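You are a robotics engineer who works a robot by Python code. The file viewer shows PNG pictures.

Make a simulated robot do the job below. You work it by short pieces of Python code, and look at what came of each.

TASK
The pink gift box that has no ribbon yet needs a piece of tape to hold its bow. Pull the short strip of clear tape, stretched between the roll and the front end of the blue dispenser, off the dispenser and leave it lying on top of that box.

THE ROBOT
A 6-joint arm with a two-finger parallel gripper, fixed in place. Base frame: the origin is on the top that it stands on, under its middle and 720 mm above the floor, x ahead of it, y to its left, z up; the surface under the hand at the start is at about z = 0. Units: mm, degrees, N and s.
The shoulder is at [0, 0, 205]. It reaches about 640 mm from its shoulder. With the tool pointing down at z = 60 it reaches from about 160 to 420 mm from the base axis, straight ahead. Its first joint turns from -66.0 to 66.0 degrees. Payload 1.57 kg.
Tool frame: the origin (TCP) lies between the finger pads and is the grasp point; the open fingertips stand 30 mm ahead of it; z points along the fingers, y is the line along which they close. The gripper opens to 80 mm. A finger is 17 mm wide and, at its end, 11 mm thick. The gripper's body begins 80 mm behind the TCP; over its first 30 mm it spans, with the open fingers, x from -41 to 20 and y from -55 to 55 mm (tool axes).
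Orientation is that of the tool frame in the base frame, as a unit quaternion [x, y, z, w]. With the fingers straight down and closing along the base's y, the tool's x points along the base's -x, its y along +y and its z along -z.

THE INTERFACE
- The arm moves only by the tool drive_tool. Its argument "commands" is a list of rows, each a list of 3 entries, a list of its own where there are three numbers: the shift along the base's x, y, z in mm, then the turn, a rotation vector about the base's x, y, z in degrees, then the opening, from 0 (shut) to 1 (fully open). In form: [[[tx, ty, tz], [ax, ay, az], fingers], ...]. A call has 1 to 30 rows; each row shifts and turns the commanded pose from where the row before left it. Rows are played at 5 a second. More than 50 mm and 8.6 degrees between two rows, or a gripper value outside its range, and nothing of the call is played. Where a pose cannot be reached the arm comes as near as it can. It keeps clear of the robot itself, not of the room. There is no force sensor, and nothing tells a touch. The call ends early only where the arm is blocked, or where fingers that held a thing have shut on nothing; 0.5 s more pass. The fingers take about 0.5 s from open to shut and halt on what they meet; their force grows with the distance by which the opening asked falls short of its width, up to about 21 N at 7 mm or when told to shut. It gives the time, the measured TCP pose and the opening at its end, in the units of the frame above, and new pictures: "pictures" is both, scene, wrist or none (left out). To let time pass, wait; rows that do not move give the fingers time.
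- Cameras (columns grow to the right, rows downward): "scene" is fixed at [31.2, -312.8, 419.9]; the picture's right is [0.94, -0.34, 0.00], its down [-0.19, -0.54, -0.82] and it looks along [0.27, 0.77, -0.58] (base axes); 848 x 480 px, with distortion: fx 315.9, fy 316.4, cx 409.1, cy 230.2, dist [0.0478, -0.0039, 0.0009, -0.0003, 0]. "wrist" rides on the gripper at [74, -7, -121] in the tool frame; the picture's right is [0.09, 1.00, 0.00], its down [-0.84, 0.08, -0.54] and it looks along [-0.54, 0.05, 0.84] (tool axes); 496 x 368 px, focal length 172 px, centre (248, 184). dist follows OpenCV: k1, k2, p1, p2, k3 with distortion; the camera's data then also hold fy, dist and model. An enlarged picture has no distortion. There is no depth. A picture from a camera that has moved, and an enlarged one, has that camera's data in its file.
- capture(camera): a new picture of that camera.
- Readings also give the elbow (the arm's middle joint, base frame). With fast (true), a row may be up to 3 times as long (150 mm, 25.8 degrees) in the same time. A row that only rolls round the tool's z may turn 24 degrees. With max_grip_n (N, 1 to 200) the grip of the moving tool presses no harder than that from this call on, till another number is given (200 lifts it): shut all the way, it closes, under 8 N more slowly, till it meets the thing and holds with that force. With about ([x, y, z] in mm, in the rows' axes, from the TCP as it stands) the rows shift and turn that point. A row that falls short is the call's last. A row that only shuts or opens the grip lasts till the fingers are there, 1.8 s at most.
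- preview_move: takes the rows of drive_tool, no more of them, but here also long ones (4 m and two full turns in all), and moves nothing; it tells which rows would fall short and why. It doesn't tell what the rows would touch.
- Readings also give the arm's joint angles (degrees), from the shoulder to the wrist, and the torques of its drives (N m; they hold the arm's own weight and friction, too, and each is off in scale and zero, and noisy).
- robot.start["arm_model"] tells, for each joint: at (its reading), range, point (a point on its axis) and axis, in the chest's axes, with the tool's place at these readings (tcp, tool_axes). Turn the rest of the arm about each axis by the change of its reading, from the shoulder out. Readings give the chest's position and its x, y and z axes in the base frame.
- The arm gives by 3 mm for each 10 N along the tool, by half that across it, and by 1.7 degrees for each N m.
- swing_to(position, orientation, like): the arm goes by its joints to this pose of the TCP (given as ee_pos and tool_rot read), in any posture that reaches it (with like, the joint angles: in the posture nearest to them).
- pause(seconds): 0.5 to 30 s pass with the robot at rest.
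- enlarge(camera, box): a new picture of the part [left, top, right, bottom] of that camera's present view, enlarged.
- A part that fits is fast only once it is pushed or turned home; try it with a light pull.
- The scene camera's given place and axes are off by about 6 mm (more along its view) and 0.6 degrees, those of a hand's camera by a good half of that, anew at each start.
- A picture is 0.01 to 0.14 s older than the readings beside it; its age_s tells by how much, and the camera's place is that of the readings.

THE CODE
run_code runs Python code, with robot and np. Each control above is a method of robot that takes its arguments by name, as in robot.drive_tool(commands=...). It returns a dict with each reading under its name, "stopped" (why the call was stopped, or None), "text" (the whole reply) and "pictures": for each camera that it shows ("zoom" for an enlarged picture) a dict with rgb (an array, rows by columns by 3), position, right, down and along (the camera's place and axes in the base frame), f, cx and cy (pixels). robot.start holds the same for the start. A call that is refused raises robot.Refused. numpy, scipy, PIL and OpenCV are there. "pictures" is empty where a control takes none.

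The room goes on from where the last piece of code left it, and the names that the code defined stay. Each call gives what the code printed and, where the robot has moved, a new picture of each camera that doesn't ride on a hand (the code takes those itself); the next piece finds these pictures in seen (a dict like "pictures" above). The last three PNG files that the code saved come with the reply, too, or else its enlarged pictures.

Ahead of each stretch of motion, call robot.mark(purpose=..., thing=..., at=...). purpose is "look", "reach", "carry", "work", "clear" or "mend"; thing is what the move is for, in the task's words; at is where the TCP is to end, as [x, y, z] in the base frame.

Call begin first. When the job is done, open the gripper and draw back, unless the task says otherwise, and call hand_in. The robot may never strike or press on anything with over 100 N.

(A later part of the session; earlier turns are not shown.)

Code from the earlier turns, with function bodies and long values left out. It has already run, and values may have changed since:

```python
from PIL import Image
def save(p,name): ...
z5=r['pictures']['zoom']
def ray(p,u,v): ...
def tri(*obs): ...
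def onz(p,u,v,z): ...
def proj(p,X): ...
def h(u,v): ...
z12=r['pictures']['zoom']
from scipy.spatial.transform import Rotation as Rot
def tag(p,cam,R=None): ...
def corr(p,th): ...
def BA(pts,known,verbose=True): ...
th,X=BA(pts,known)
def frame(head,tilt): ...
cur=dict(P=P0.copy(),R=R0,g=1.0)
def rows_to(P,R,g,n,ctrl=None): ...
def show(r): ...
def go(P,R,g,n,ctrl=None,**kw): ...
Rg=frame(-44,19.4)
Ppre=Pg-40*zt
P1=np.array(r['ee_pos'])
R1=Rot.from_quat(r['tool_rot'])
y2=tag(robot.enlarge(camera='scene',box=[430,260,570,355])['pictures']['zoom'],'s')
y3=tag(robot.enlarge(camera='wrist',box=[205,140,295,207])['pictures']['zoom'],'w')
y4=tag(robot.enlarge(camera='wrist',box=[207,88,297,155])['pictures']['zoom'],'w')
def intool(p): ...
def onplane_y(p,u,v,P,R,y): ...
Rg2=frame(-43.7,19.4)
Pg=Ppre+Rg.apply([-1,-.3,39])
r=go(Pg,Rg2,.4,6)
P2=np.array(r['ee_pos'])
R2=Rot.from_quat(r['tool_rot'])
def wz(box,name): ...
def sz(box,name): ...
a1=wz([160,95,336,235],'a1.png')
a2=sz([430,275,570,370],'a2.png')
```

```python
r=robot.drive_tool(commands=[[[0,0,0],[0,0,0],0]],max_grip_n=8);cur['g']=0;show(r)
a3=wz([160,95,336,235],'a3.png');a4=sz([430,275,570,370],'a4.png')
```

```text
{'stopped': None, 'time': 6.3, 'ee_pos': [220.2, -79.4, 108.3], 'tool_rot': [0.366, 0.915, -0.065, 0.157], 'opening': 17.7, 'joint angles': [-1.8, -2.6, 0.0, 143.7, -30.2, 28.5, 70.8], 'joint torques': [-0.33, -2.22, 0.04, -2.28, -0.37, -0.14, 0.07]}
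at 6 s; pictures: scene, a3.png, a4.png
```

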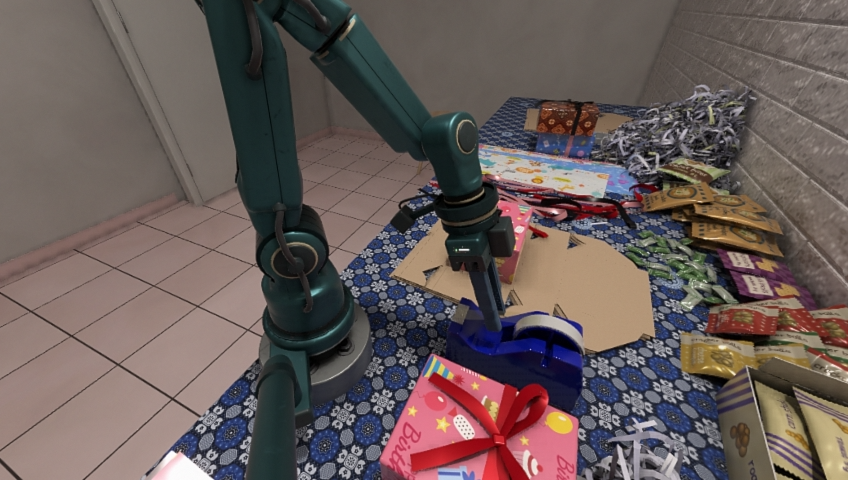

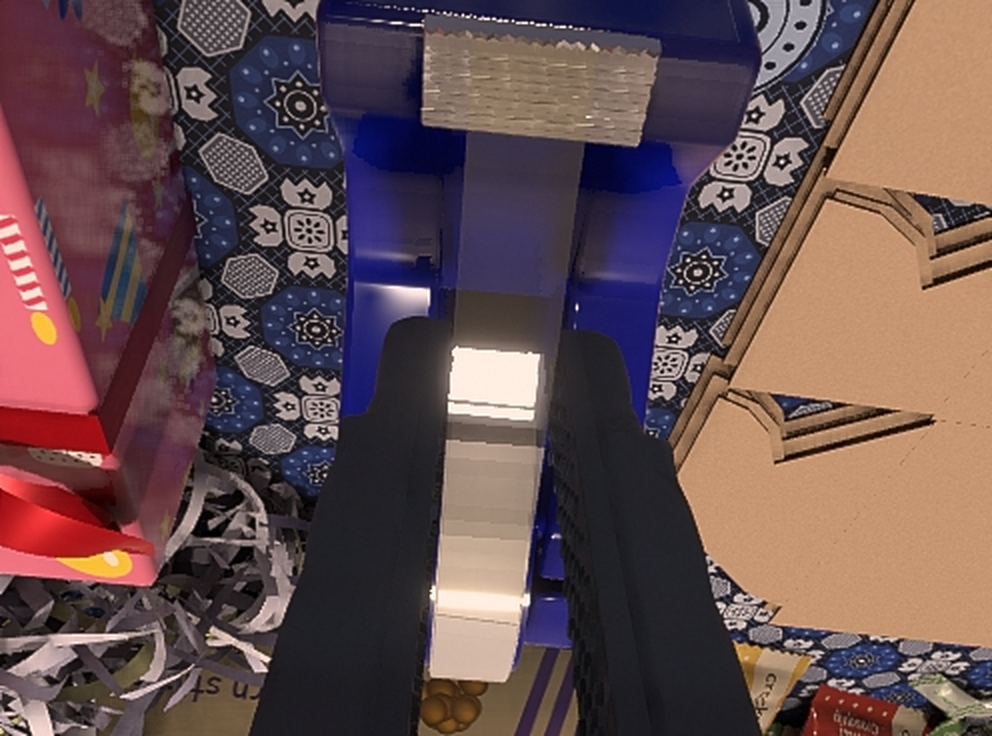

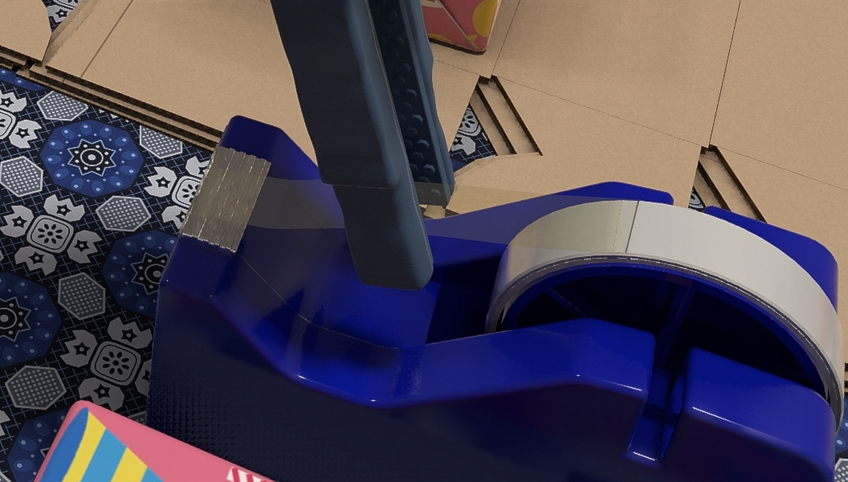

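```python
zt=Rg2.apply([0,0,1])
Pl=Pg-55*zt
robot.mark(purpose='work',thing='strip of clear tape, pulled off the blue dispenser',at=Pl.round(1).tolist())
r=go(Pl,Rg2,0,9)
P3=np.array(r['ee_pos']);R3=Rot.from_quat(r['tool_rot'])
a5=wz([150,80,346,235],'a5.png');a6=sz([420,260,570,360],'a6.png')
```

```text
{'stopped': None, 'time': 8.5, 'ee_pos': [207.6, -67.0, 159.9], 'tool_rot': [0.366, 0.915, -0.065, 0.157], 'opening': 17.7, 'joint angles': [-7.6, -13.7, 0.0, 135.5, -20.7, 47.8, 63.8], 'joint torques': [-0.22, -2.1, 0.03, -2.73, -0.46, -0.01, 0.0]}
at 9 s; pictures: scene, a5.png, a6.png
```

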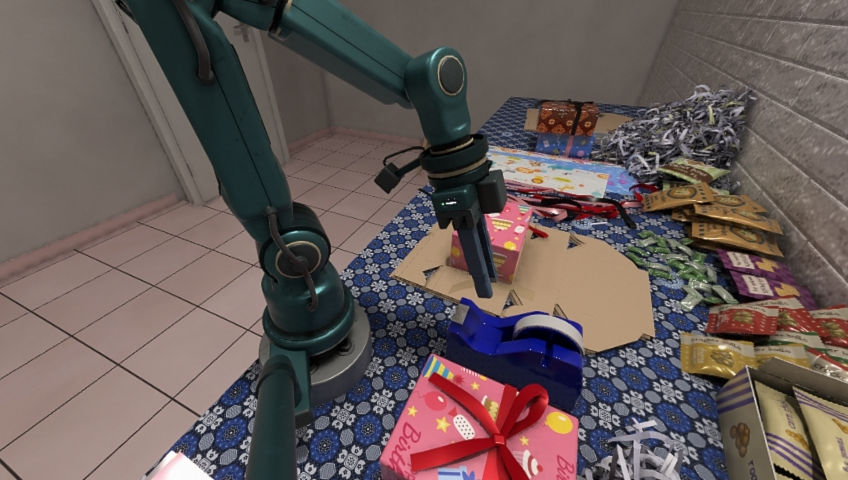

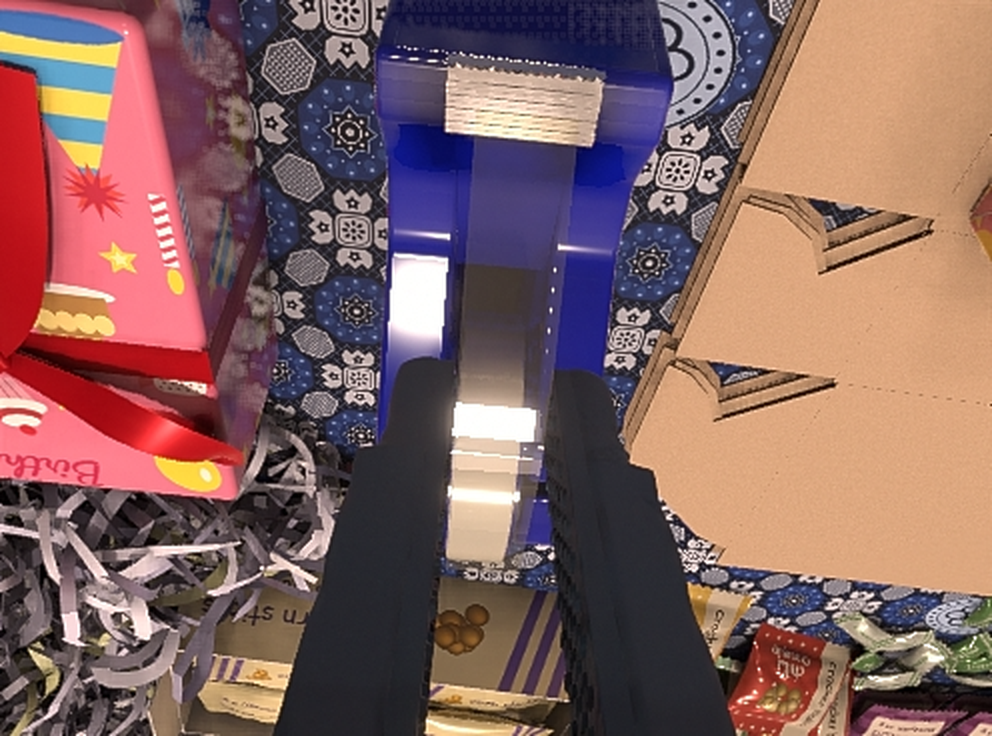

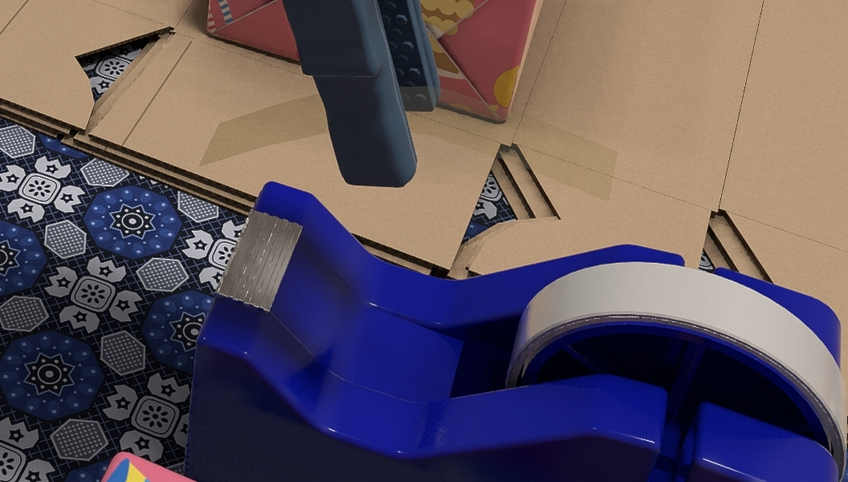

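```python
print([onplane_y(a6,u,v,P3,R3,y) for u,v,y in [(199,166,-9),(219,123,9),(610,201,-9),(616,151,9),(328,131,-9),(412,130,-9),(400,86,9),(432,111,9)]])
Rb=frame(15,0);Pb=np.array([352,115,118.]);Pa=Pb+[0,0,27]
ctrl=[Pl+[5,25,25],Pa+[-15,-20,45]]
pv=robot.preview_move(commands=rows_to(Pa,Rb,0,16,ctrl)+[[[0,0,-28],[0,0,0],0]]);print(pv['text'])
if 'every row is in reach' in pv['text']:
    robot.mark(purpose='carry',thing='strip of clear tape, to the top of the pink gift box without ribbon',at=Pb.tolist())
    r=go(Pa,Rb,0,16,ctrl)
    P4=np.array(r['ee_pos']);R4=Rot.from_quat(r['tool_rot'])
    b1=wz([120,60,376,250],'b1.png');b2=sz([440,185,550,270],'b2.png')
```

```text
[array([51.9, -9. , 36.5]), array([52. ,  9. , 36.4]), array([-53.9,  -9. ,  40.9]), array([-53.3,   9. ,  40.9]), array([12. , -9. , 22.4]), array([-10.,  -9.,  21.]), array([-2.7,  9. , 21.8]), array([-9.5,  9. , 29.8])]
every row is in reach
{'stopped': None, 'time': 12.2, 'ee_pos': [351.3, 114.9, 146.3], 'tool_rot': [-0.129, 0.992, -0.001, 0.001], 'opening': 17.7, 'joint angles': [-24.6, 43.6, 0.0, 51.3, -0.2, 85.1, 9.8], 'joint torques': [-0.06, -5.63, 0.05, -2.68, -0.33, 0.11, -0.02]}
at 12 s; pictures: scene, b1.png, b2.png
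```

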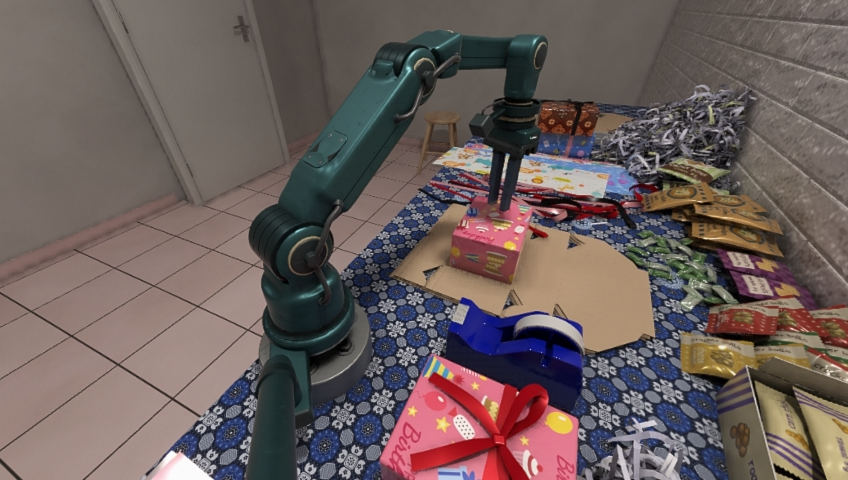

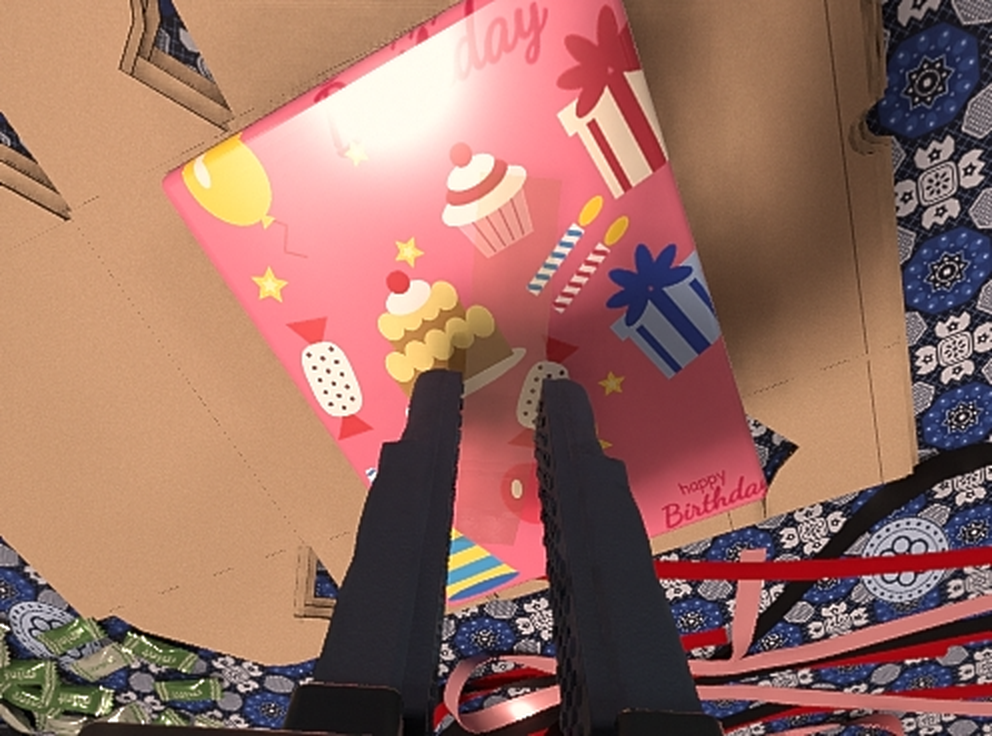

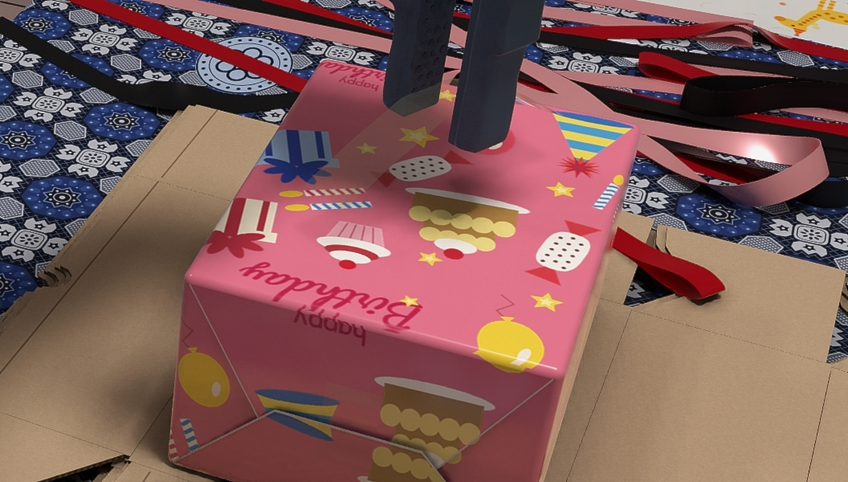

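```python
obs={'star5':((269,285),(547,302),(124,222)),'star6':((408,251),(430,259),(179,196)),'star2':((612,383),(367,149),(290,227)),'ch1':((460,154),(347,264),(191,155)),'ch2':((397,281),(454,254),(179,208))}
for n,(a,b,c) in obs.items():
    print(n,tri((corr(b1,th),*h(*a)),(corr(b2,th),*b)),tri((corr(b1,th),*h(*a)),(corr(z5,th),*c)),X[n].round(1))
print('tips',tri((corr(b1,th),*h(462,372)),(corr(b2,th),449,147)),tri((corr(b1,th),*h(545,379)),(corr(b2,th),409,116)),P4+R4.apply([7.3,-9.5,30]),P4+R4.apply([7.3,9.5,30]))
```

```text
star5 (array([352.5,  48.4,  88.4]), [0.5, 0.5]) (array([349.5,  51.1,  94.2]), [1.1, 1.1]) [354.6  50.5  86.6]
star6 (array([331.2,  80.9,  88.2]), [0.5, 0.5]) (array([329.5,  82.3,  93. ]), [1.0, 1.0]) [333.4  82.7  86.7]
star2 (array([346.8, 146.6,  88.3]), [0.6, 0.6]) (array([347. , 148. ,  88.2]), [1.2, 1.2]) [349.4 149.5  86. ]
ch1 (array([304.6,  86.5,  88.9]), [0.3, 0.3]) (array([304.2,  87.8,  91.6]), [1.1, 1.1]) [306.6  88.6  87.6]
ch2 (array([339.6,  80.3,  88.6]), [0.5, 0.5]) (array([338.3,  82. ,  91.6]), [1.4, 1.4]) [341.3  82.9  87.1]
tips (array([347.2, 102.4, 114.3]), [0.4, 0.4]) (array([342.2, 121.3, 116.3]), [1.6, 1.6]) [346.73966925 103.79720378 116.30881297] [341.88035879 122.16525457 116.26624506]
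at 12 s; pictures: none, as the robot has not moved
```

```python
Pb=Pa+[-1,-1,-25]
robot.mark(purpose='carry',thing='strip of clear tape, laid on top of the pink gift box',at=Pb.tolist())
r=go(Pb,Rb,0,6)
c0=sz([440,185,550,270],'c0.png')
Pu=Pb+[-10,-3,85]
robot.mark(purpose='clear',thing='strip of clear tape',at=Pu.tolist())
r=robot.drive_tool(commands=[[[0,0,0],[0,0,0],.5]]);cur['g']=.5;show(r)
c1=wz([120,60,376,250],'c1.png');c2=sz([440,185,550,270],'c2.png')
```

```text
{'stopped': None, 'time': 13.7, 'ee_pos': [352.3, 114.4, 119.0], 'tool_rot': [-0.129, 0.992, -0.001, 0.001], 'opening': 17.7, 'joint angles': [-24.5, 43.6, 0.0, 59.3, -0.2, 77.1, 9.7], 'joint torques': [0.19, -6.36, 0.03, -2.13, -0.4, -0.06, 0.0]}
{'stopped': None, 'time': 14.3, 'ee_pos': [352.3, 114.3, 118.9], 'tool_rot': [-0.129, 0.992, -0.001, 0.001], 'opening': 40.0, 'joint angles': [-24.4, 43.6, 0.0, 59.3, -0.2, 77.1, 9.7], 'joint torques': [-0.11, -5.98, 0.05, -2.52, -0.39, 0.04, 0.03]}
at 14 s; pictures: scene, c0.png, c1.png, c2.png
```

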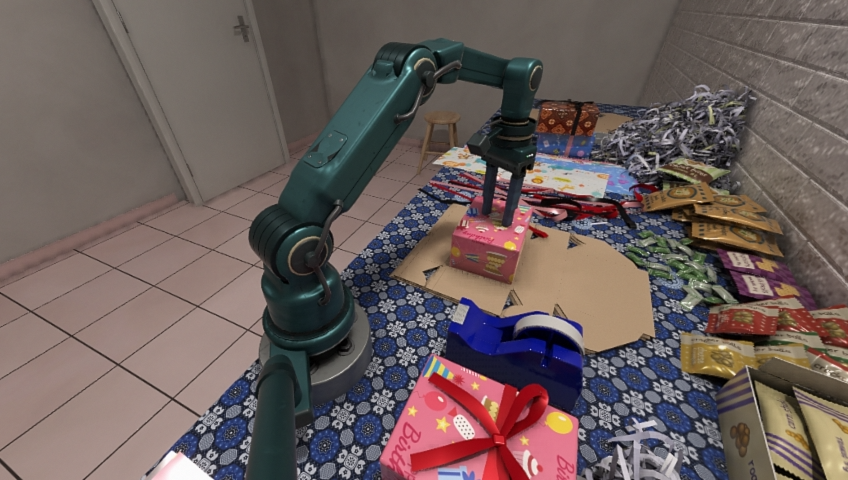

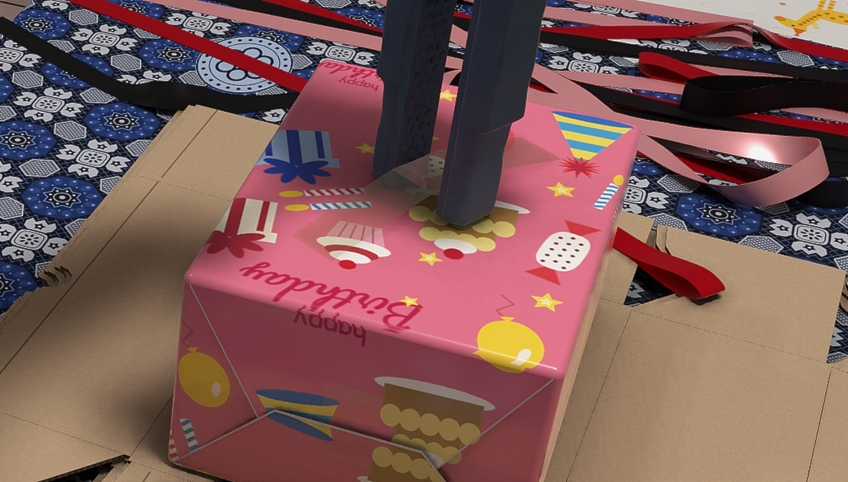

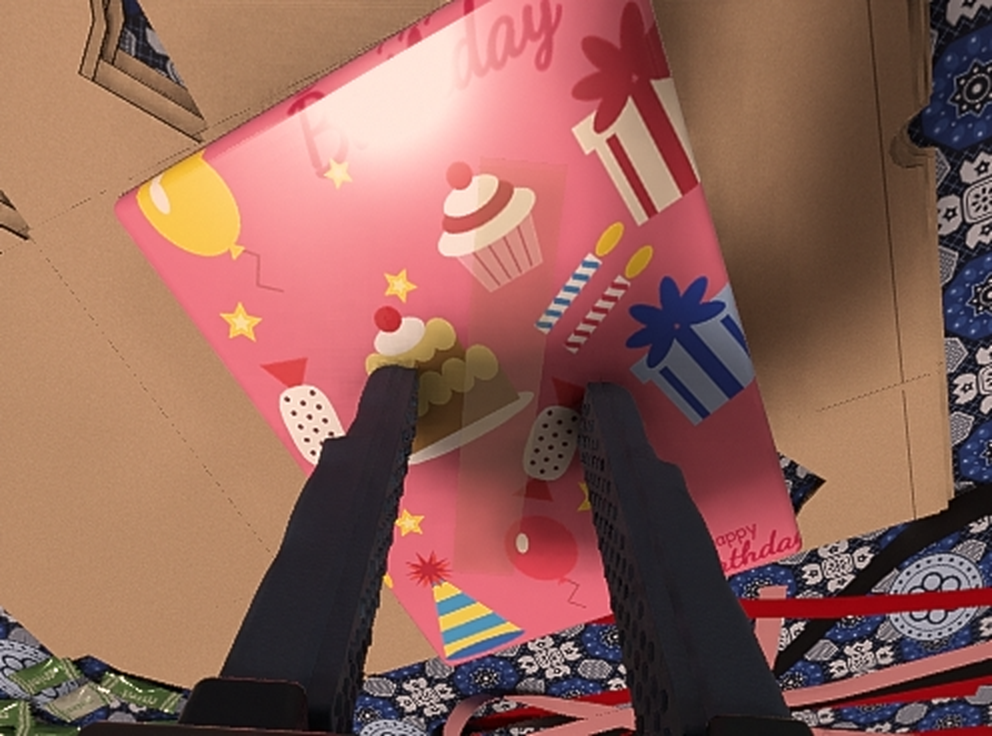

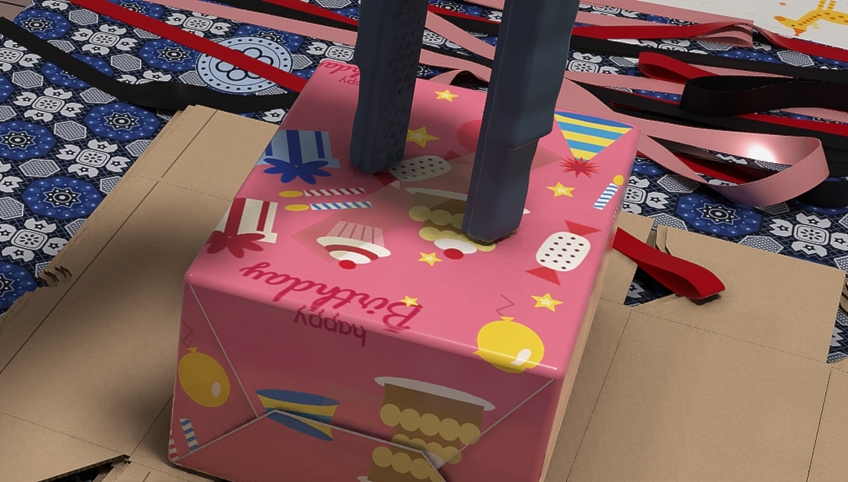

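```python
r=go(Pu,Rb,1.0,8,ctrl=[Pb+[0,0,60]])
d1=wz([150,70,346,230],'d1.png');d2=sz([440,185,550,270],'d2.png');d3=sz([430,270,610,420],'d3.png')
```

```text
{'stopped': None, 'time': 16.4, 'ee_pos': [340.2, 111.2, 204.5], 'tool_rot': [-0.129, 0.992, 0.0, 0.002], 'opening': 78.7, 'joint angles': [-24.7, 42.5, 0.0, 36.0, -0.2, 101.4, 9.9], 'joint torques': [-0.01, -5.41, 0.02, -2.53, -0.39, 0.1, 0.02]}
at 16 s; pictures: scene, d1.png, d2.png, d3.png
```

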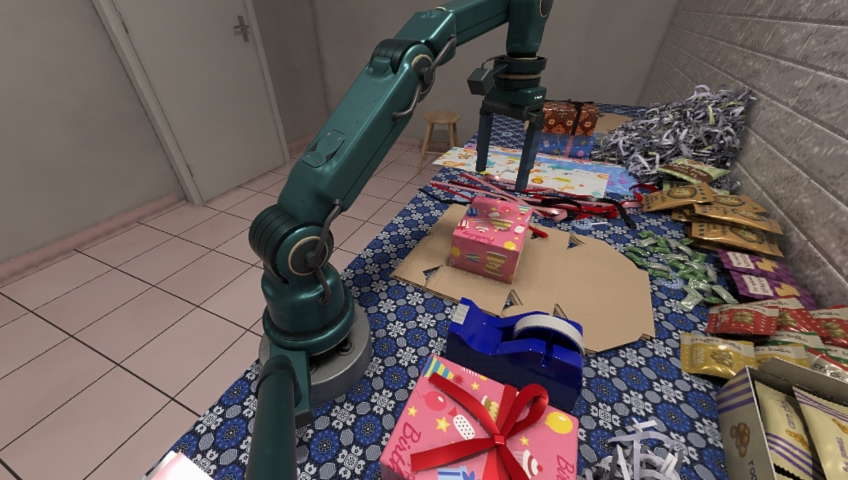

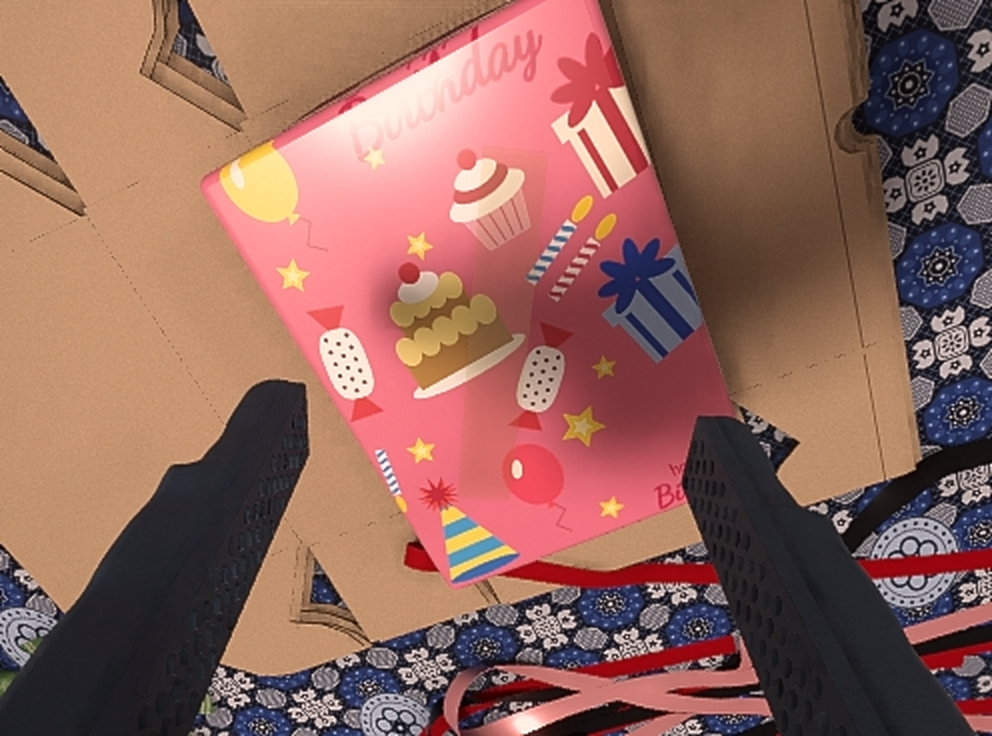

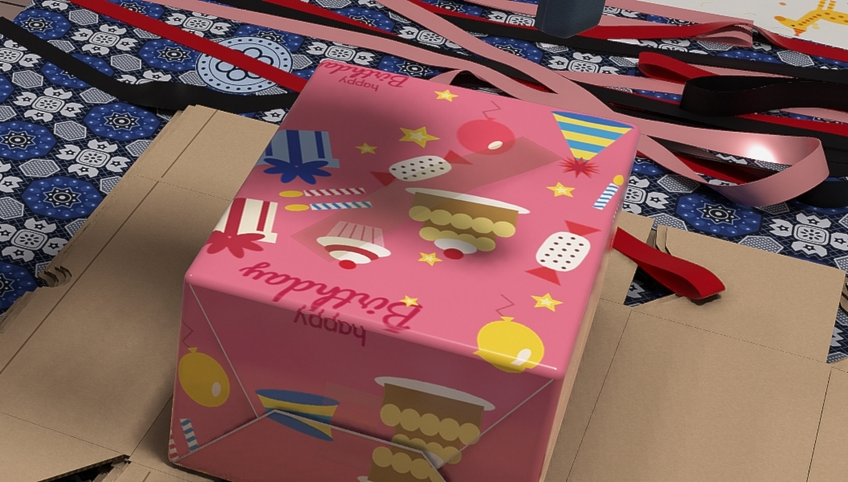

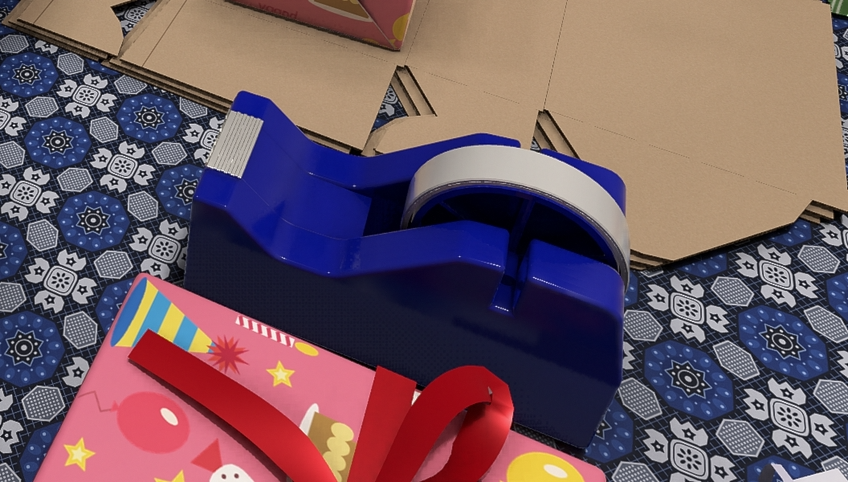

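Request:
hand_in()

```text
Handed in.
```

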